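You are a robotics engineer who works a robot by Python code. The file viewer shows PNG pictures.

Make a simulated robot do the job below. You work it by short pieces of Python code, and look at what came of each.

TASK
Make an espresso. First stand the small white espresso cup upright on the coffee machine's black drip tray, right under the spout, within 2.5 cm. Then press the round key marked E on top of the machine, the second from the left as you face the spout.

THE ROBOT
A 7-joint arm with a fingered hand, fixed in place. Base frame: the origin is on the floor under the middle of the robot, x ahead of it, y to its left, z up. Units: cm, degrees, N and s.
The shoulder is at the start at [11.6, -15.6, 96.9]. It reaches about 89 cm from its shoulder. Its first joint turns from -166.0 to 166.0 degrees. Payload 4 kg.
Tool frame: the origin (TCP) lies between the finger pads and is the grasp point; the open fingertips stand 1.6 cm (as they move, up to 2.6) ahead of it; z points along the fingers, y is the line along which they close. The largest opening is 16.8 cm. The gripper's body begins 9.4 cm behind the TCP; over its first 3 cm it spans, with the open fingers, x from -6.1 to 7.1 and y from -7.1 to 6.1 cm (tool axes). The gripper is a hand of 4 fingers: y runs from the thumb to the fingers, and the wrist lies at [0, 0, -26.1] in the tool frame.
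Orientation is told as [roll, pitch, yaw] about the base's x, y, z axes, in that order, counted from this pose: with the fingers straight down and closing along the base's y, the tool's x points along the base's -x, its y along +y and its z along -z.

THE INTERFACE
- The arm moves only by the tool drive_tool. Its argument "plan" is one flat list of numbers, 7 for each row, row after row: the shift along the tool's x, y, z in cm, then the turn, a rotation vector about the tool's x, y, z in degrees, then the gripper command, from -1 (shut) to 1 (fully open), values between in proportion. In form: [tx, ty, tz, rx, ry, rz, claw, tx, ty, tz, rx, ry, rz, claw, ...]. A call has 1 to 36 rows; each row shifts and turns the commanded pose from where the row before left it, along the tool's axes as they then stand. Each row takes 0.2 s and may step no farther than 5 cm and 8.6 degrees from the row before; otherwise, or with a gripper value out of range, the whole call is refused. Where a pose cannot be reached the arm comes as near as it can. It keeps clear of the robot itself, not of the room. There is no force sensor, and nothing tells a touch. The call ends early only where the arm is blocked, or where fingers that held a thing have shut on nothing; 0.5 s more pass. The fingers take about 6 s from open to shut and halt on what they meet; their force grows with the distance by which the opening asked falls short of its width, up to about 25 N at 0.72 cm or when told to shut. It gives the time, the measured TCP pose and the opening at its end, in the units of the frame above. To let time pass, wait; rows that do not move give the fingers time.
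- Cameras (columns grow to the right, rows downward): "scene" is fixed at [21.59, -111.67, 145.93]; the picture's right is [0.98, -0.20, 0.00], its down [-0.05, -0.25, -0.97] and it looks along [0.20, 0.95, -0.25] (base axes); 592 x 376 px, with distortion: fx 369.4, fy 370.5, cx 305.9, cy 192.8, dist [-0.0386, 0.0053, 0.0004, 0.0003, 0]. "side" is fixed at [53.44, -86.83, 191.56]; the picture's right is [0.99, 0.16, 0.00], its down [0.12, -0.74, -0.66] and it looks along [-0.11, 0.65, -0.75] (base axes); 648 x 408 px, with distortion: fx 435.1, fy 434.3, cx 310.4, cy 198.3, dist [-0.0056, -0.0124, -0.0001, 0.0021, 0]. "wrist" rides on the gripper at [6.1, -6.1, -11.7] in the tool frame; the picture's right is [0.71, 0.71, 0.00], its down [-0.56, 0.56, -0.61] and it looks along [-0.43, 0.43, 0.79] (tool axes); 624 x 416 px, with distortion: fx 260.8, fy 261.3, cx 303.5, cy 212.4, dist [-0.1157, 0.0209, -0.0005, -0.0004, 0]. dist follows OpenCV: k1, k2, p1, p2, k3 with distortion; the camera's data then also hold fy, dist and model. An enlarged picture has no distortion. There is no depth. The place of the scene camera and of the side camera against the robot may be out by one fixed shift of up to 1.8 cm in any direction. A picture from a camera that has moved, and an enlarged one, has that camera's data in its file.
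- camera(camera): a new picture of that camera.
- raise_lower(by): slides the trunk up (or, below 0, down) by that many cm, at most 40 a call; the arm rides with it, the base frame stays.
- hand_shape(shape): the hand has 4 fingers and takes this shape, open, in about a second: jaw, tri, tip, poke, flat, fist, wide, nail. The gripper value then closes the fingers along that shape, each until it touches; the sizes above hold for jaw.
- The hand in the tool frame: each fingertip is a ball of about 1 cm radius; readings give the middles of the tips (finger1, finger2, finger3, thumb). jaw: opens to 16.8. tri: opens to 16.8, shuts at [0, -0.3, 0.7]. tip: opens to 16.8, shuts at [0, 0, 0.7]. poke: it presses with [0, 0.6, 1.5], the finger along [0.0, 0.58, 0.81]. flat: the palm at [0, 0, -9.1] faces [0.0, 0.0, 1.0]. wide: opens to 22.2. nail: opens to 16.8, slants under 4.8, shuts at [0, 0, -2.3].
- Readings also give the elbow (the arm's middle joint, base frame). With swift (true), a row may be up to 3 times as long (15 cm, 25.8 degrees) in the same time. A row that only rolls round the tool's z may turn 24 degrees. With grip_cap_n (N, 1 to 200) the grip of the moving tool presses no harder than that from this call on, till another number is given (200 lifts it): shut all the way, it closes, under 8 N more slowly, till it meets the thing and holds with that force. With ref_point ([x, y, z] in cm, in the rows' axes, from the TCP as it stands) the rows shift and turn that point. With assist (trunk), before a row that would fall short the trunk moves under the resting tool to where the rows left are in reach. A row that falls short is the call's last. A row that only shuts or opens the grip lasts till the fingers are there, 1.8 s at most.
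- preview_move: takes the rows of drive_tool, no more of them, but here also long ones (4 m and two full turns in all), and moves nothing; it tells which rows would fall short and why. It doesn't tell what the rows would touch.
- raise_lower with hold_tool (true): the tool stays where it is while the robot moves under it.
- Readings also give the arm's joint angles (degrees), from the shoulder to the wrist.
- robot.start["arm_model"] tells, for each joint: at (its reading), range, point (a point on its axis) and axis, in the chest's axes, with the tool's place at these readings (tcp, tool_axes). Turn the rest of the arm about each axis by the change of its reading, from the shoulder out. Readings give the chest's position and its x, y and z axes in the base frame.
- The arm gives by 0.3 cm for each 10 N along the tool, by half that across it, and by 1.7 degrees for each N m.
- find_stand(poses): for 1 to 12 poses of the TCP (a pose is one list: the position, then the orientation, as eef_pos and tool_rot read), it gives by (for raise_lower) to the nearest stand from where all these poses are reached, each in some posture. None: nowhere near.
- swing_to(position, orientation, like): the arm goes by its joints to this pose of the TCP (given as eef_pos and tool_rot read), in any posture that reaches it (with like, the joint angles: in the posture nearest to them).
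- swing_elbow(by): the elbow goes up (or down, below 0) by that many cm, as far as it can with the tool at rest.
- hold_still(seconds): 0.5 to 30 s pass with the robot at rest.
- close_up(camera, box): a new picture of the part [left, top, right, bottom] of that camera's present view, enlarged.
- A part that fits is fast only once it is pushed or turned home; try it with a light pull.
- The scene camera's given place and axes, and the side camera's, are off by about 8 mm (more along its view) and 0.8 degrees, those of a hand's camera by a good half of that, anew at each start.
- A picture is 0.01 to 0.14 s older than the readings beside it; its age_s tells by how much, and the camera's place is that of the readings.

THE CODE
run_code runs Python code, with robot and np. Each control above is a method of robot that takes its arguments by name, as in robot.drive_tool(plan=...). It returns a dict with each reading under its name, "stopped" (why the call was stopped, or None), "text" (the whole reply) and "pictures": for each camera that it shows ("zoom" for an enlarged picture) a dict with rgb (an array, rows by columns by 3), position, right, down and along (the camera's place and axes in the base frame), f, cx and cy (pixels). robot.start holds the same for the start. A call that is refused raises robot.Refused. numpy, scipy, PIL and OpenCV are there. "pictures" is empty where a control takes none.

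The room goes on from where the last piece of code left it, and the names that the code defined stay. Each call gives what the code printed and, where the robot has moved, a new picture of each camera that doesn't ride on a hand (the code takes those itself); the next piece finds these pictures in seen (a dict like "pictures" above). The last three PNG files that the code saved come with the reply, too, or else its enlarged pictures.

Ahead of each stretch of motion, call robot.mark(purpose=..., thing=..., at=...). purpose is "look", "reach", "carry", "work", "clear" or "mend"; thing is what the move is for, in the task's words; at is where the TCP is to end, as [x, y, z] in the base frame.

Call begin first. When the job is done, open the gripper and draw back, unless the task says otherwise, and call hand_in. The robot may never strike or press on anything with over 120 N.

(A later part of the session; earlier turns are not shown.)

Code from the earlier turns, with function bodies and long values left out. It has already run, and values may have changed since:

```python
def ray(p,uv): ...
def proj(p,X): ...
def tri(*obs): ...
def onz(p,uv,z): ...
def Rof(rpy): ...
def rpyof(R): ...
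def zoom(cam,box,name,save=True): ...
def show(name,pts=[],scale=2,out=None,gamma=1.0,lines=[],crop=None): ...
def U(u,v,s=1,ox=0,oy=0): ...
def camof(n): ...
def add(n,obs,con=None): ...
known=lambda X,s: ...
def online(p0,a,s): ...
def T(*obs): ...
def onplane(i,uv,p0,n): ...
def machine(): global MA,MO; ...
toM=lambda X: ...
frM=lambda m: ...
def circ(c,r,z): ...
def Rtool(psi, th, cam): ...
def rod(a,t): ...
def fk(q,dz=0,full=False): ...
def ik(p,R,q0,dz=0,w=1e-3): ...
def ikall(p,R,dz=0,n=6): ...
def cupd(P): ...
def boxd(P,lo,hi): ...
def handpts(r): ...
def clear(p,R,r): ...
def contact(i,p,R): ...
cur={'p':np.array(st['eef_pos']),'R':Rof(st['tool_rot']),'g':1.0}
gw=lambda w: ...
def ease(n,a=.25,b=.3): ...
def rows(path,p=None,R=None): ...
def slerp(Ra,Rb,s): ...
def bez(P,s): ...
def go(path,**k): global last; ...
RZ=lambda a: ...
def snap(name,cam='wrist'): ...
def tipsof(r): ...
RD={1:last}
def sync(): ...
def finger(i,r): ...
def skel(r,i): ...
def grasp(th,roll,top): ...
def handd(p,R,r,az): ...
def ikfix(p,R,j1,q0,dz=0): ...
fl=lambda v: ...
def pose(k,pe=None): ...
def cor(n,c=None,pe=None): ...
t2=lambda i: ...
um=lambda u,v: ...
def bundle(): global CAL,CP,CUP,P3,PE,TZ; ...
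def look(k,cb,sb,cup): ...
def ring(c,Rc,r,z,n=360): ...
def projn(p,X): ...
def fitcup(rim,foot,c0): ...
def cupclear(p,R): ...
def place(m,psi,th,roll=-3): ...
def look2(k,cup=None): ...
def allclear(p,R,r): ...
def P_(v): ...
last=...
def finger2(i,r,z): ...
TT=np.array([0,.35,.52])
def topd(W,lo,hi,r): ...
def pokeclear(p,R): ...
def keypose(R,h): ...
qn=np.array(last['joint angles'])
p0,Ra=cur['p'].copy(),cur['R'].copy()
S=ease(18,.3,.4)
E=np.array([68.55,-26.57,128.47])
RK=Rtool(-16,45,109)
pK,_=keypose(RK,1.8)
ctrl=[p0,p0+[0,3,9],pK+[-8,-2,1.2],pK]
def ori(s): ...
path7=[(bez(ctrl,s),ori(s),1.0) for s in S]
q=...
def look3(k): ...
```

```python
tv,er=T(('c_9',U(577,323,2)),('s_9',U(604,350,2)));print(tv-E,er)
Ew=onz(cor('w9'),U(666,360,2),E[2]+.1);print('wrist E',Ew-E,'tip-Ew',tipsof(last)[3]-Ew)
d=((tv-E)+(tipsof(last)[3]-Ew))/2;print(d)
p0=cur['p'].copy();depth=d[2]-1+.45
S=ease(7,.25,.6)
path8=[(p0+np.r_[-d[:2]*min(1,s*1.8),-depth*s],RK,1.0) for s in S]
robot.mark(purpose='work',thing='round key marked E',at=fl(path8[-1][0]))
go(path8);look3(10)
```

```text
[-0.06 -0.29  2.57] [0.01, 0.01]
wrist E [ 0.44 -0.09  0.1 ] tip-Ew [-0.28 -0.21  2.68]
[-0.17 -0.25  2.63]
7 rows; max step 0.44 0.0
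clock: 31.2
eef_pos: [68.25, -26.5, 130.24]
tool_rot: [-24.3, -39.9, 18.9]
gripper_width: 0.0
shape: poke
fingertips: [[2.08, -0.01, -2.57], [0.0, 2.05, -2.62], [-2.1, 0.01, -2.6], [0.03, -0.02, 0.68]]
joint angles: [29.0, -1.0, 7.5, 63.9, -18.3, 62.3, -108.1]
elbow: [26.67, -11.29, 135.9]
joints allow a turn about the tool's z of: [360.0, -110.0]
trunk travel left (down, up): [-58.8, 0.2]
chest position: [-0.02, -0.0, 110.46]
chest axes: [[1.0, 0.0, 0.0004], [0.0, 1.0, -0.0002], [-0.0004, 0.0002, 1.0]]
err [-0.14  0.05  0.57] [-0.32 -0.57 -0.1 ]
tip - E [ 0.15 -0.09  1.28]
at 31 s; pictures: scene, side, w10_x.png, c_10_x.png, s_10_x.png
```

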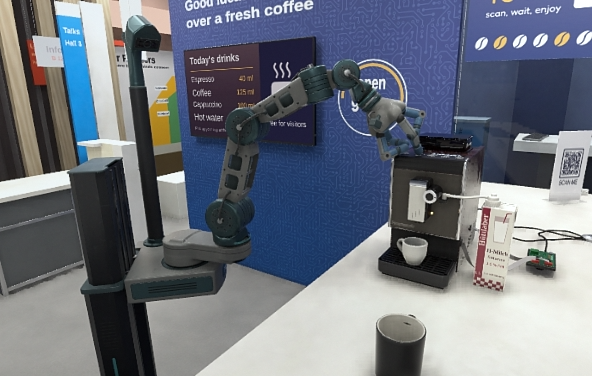

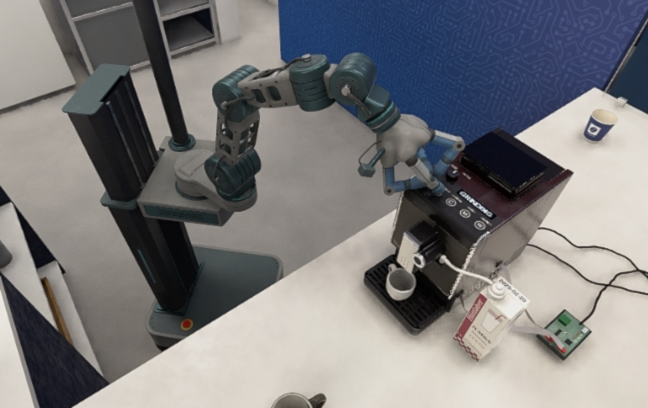

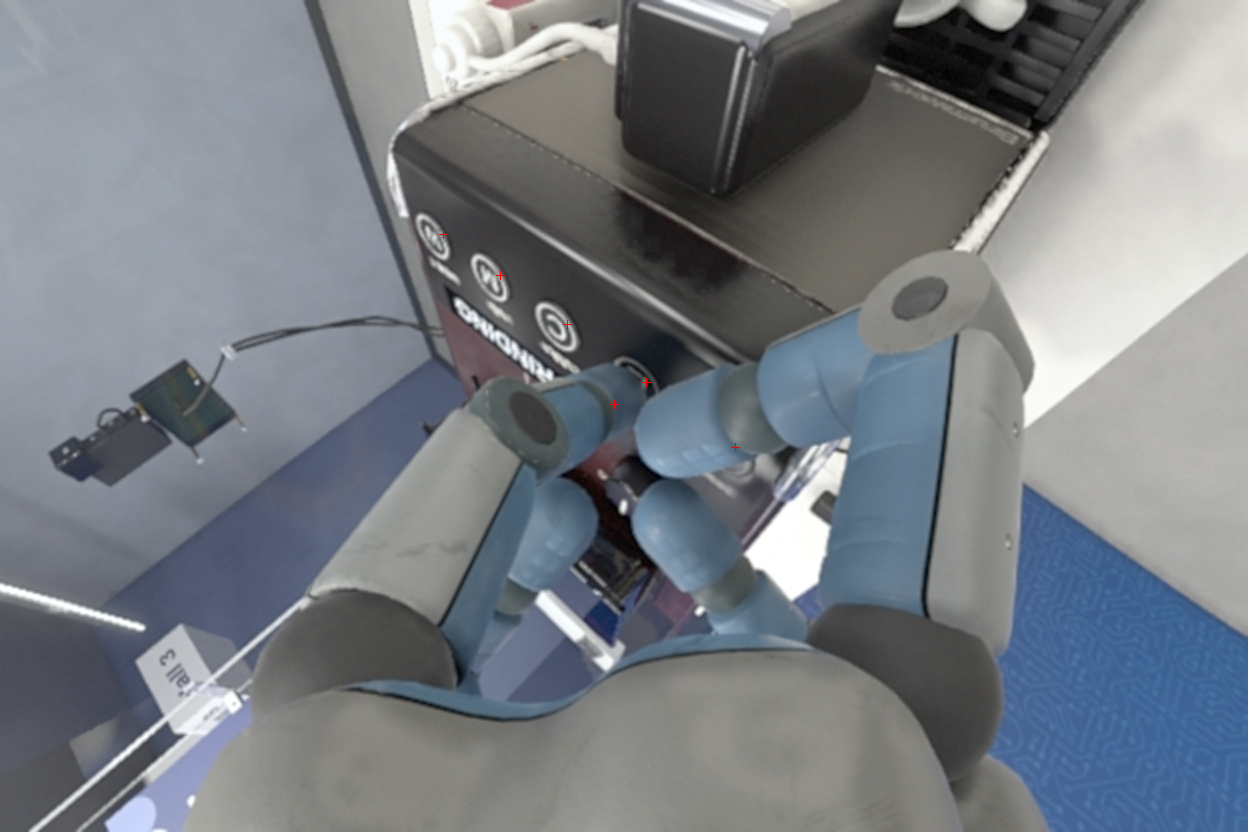

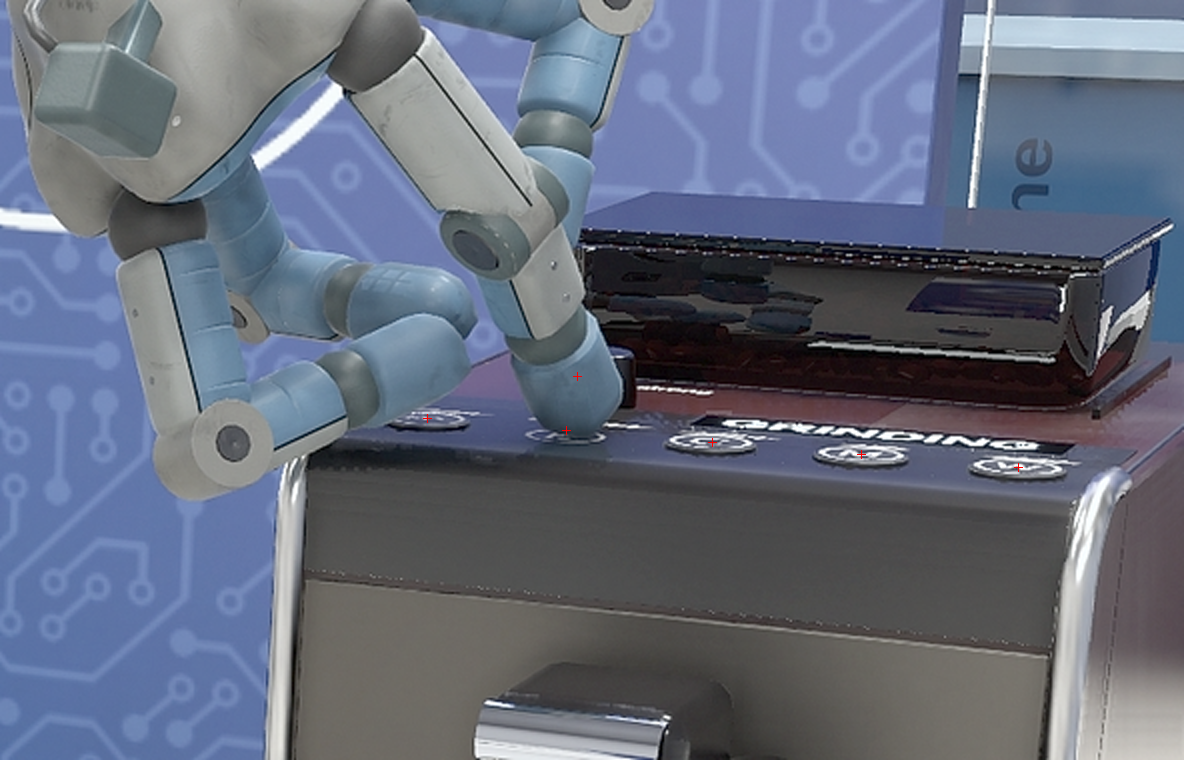

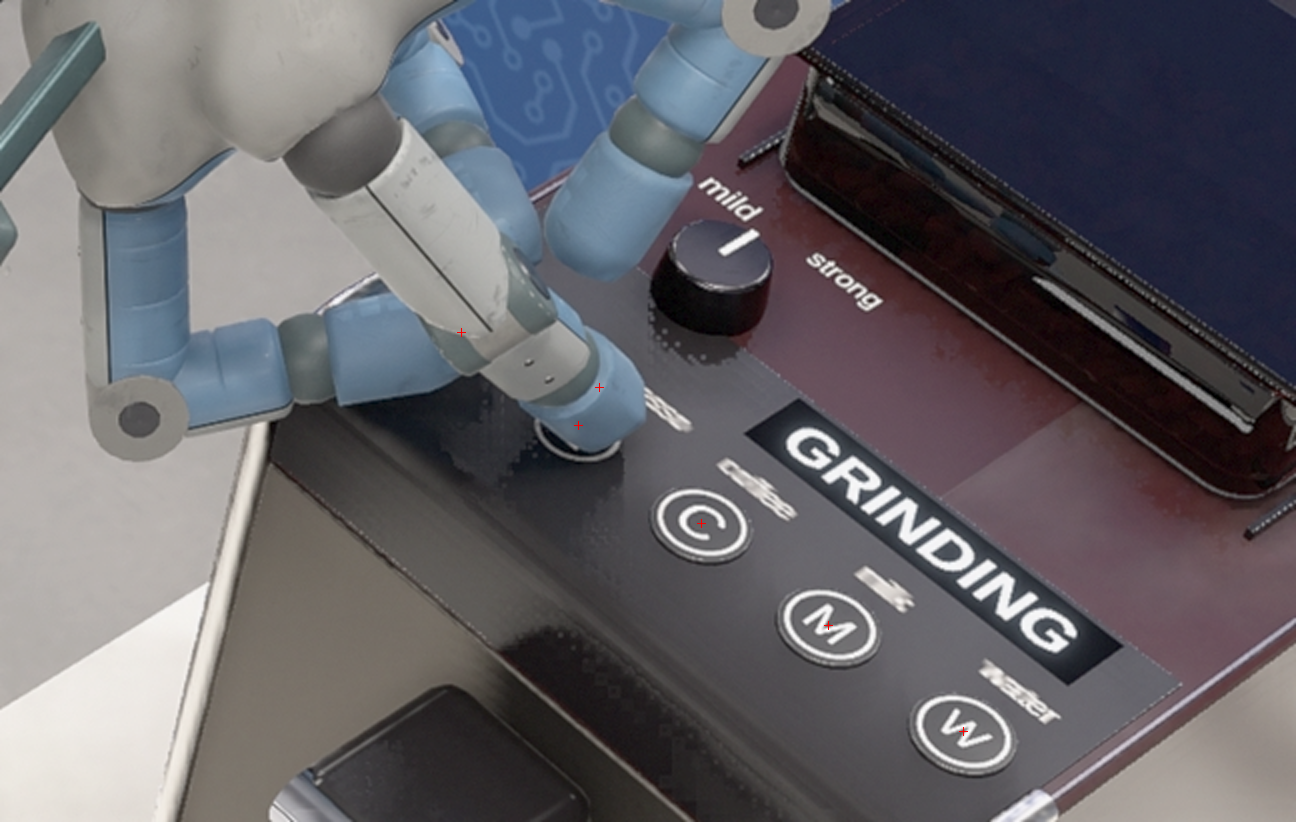

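```python
p0=cur['p'].copy();p1=np.array([52,-23.5,130.5]);R1=Rtool(-22,50,109)
S=ease(13,.4,.35)
path9=[(bez([p0,p0+[0,0,4.5],p0+[-5,1,3.5],p1],s),slerp(RK,R1,1-(1-s)**2),1.0) for s in S]
q=np.array(last['joint angles'])
for p,R,g in path9:
    q,e=ik(p,R,q,5.5);print(p-p0,q.round(0),round(e,2),min(pokeclear(p,R).values()))
print(clear(p1,R1,9.4))
pv=robot.preview_move(plan=rows(path9))['text'];print(pv)
if 'every row' in pv:
    robot.mark(purpose='clear',thing='round key marked E',at=fl(p1))
    go(path9)
    if np.linalg.norm(np.array(last['eef_pos'])-p1)<1.5 and min(clear(p1,R1,9.4).values())>3:
        last=robot.hand_shape(shape='jaw');print(last['text'])
zoom('side',[355,160,520,335],'s_11');zoom('scene',[365,185,475,290],'c_11')
```

```text
[-0.    0.    0.21] [  29.   -1.    8.   63.  -18.   63. -108.] 0.0 0.86
[-0.06  0.01  0.77] [  29.   -1.    8.   62.  -18.   63. -108.] 0.0 1.37
[-0.27  0.05  1.52] [  28.   -0.    7.   62.  -17.   64. -108.] 0.0 1.92
[-0.78  0.15  2.25] [  27.    1.    6.   63.  -15.   64. -109.] 0.0 2.47
[-1.68  0.33  2.79] [  26.    2.    3.   65.  -14.   63. -109.] 0.0 3.03
[-2.95  0.57  3.07] [  25.    3.   -0.   70.  -13.   62. -110.] 0.0 3.51
[-4.59  0.88  3.08] [  25.    4.   -5.   75.  -12.   61. -110.] 0.0 3.92
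[-6.62  1.26  2.87] [  26.    4.  -10.   81.  -13.   59. -111.] 0.0 4.55
[-9.05  1.71  2.45] [  27.    4.  -15.   87.  -14.   58. -110.] 0.0 5.82
[-11.68   2.2    1.91] [  29.    4.  -21.   93.  -15.   58. -110.] 0.0 7.44
[-14.08   2.64   1.37] [  31.    3.  -26.   98.  -17.   58. -109.] 0.0 9.16
[-15.77   2.94   0.97] [  33.    2.  -30.  101.  -19.   58. -108.] 0.0 10.43
[-16.39   3.05   0.83] [  34.    1.  -31.  102.  -19.   58. -108.] 0.0 10.91
{'spout': 13.79, 'noz': 21.7, 'dial': 16.66, 'panel': 8.13, 'body': 8.65, 'tray': 23.29, 'milk': 28.43}
13 rows; max step 2.73 1.18
every row is in reach
fingertips at the last pose, as now bent (base frame): [[48.7, -23.1, 130.9], [50.3, -20.7, 131.5], [51.6, -22.3, 133.7], [52.5, -23.6, 130.1]]
13 rows; max step 2.73 1.18
clock: 34.3
eef_pos: [51.86, -23.39, 130.66]
tool_rot: [-27.5, -43.6, 15.2]
gripper_width: 0.0
shape: poke
fingertips: [[2.08, -0.01, -2.57], [0.0, 2.05, -2.62], [-2.1, 0.01, -2.6], [0.06, 0.11, 0.61]]
joint angles: [34.7, -0.6, -31.2, 102.0, -17.9, 58.7, -108.3]
elbow: [10.84, -3.41, 134.7]
joints allow a turn about the tool's z of: [300.0, -70.0]
trunk travel left (down, up): [-58.8, 0.2]
chest position: [0.01, -0.02, 110.44]
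chest axes: [[1.0, 0.0, 0.0001], [0.0, 1.0, 0.0], [-0.0001, 0.0, 1.0]]
err [-0.14  0.11  0.16] [ 0.08 -0.07  0.07]
clock: 35.2
eef_pos: [51.89, -23.41, 130.67]
tool_rot: [-27.4, -43.5, 15.0]
gripper_width: 16.71
shape: jaw
fingertips: [[9.08, -0.04, 0.75], [-0.06, 9.07, 0.75], [-9.14, -0.01, 0.67], [0.0, -9.2, 0.83]]
joint angles: [34.7, -0.7, -31.1, 101.8, -17.9, 58.8, -108.3]
elbow: [10.7, -3.66, 134.65]
trunk travel left (down, up): [-58.8, 0.2]
chest position: [0.02, -0.02, 110.44]
chest axes: [[1.0, 0.0, 0.0], [0.0, 1.0, 0.0], [0.0, 0.0, 1.0]]
at 35 s; pictures: scene, side, s_11.png, c_11.png
```

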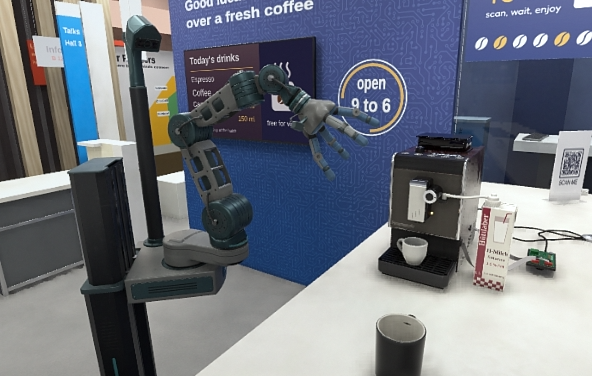

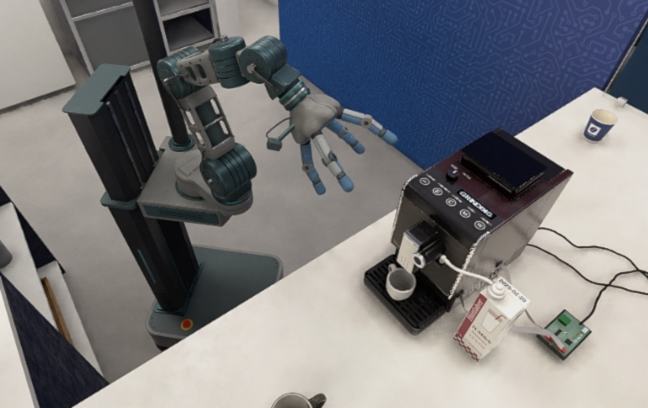

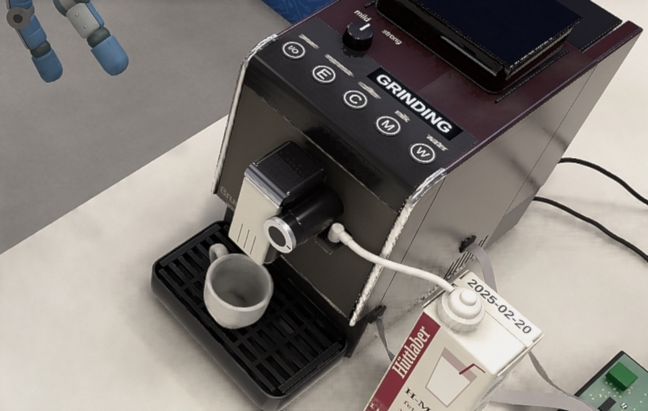

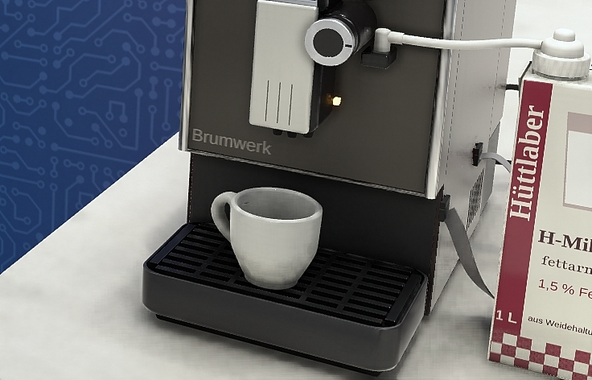

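```python
last=robot.hold_still(seconds=10)
zoom('side',[355,160,520,335],'s_12');zoom('scene',[365,185,475,290],'c_12')
```

```text
at 45 s; pictures: scene, side, s_12.png, c_12.png
```

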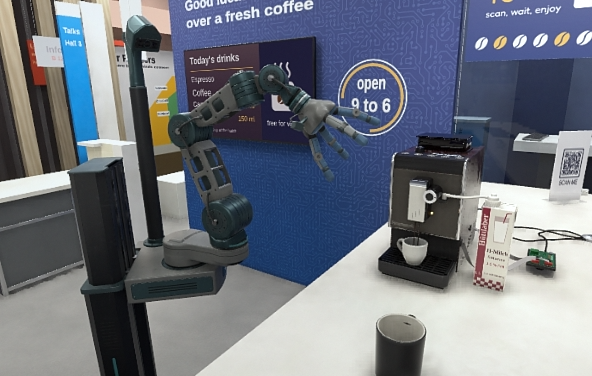

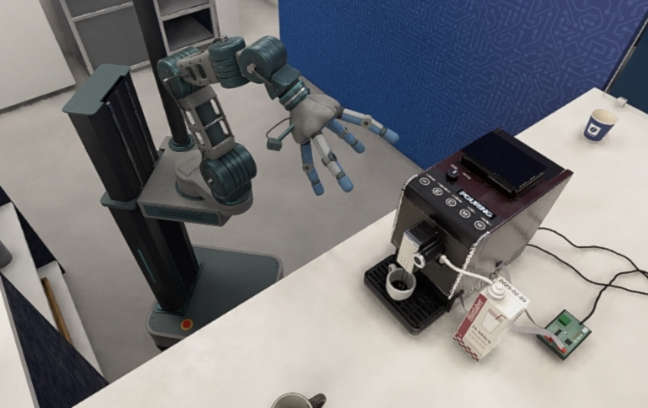

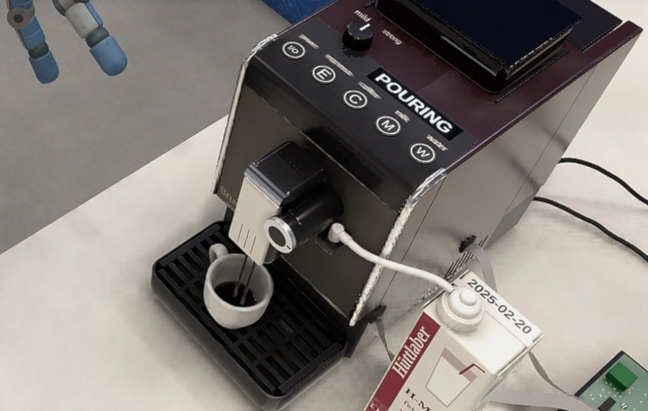

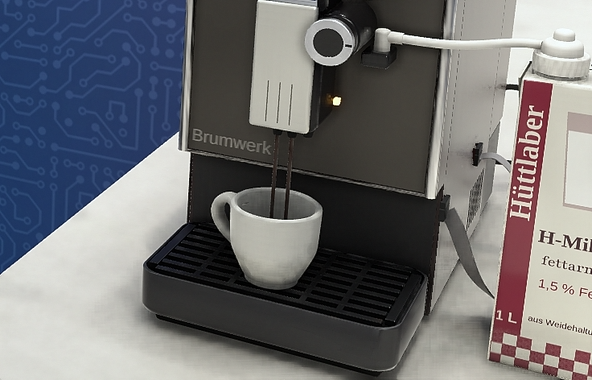

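```python
last=robot.hold_still(seconds=12)
zoom('side',[355,160,520,335],'s_13');zoom('scene',[365,185,475,290],'c_13')
```

```text
at 57 s; pictures: scene, side, s_13.png, c_13.png
```

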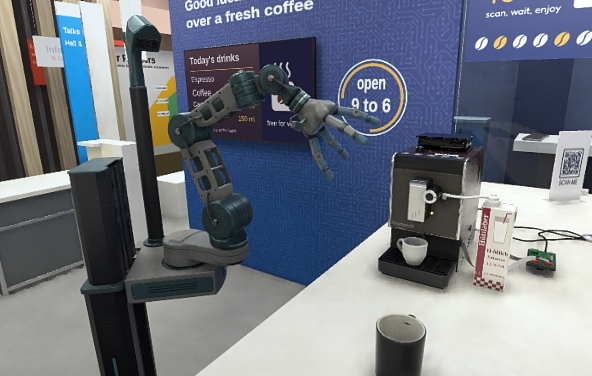

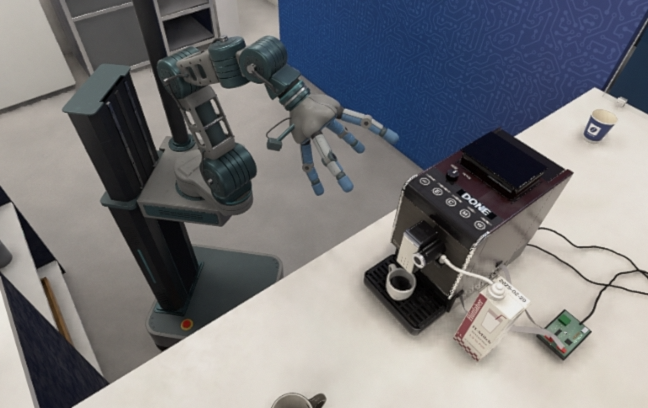

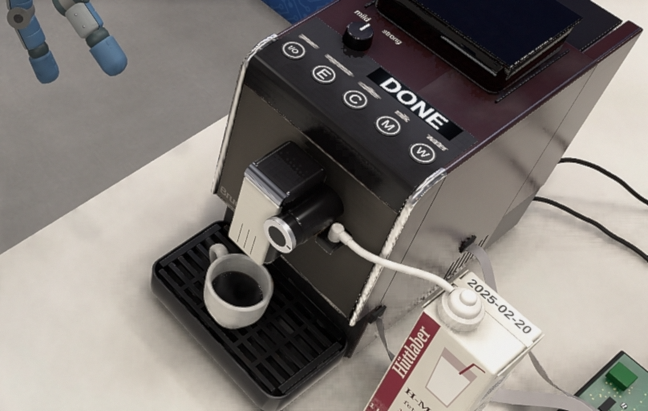

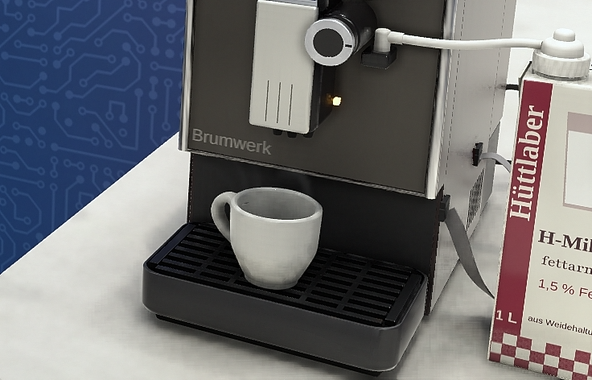

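Request:
hand_in()

```text
Handed in.
```

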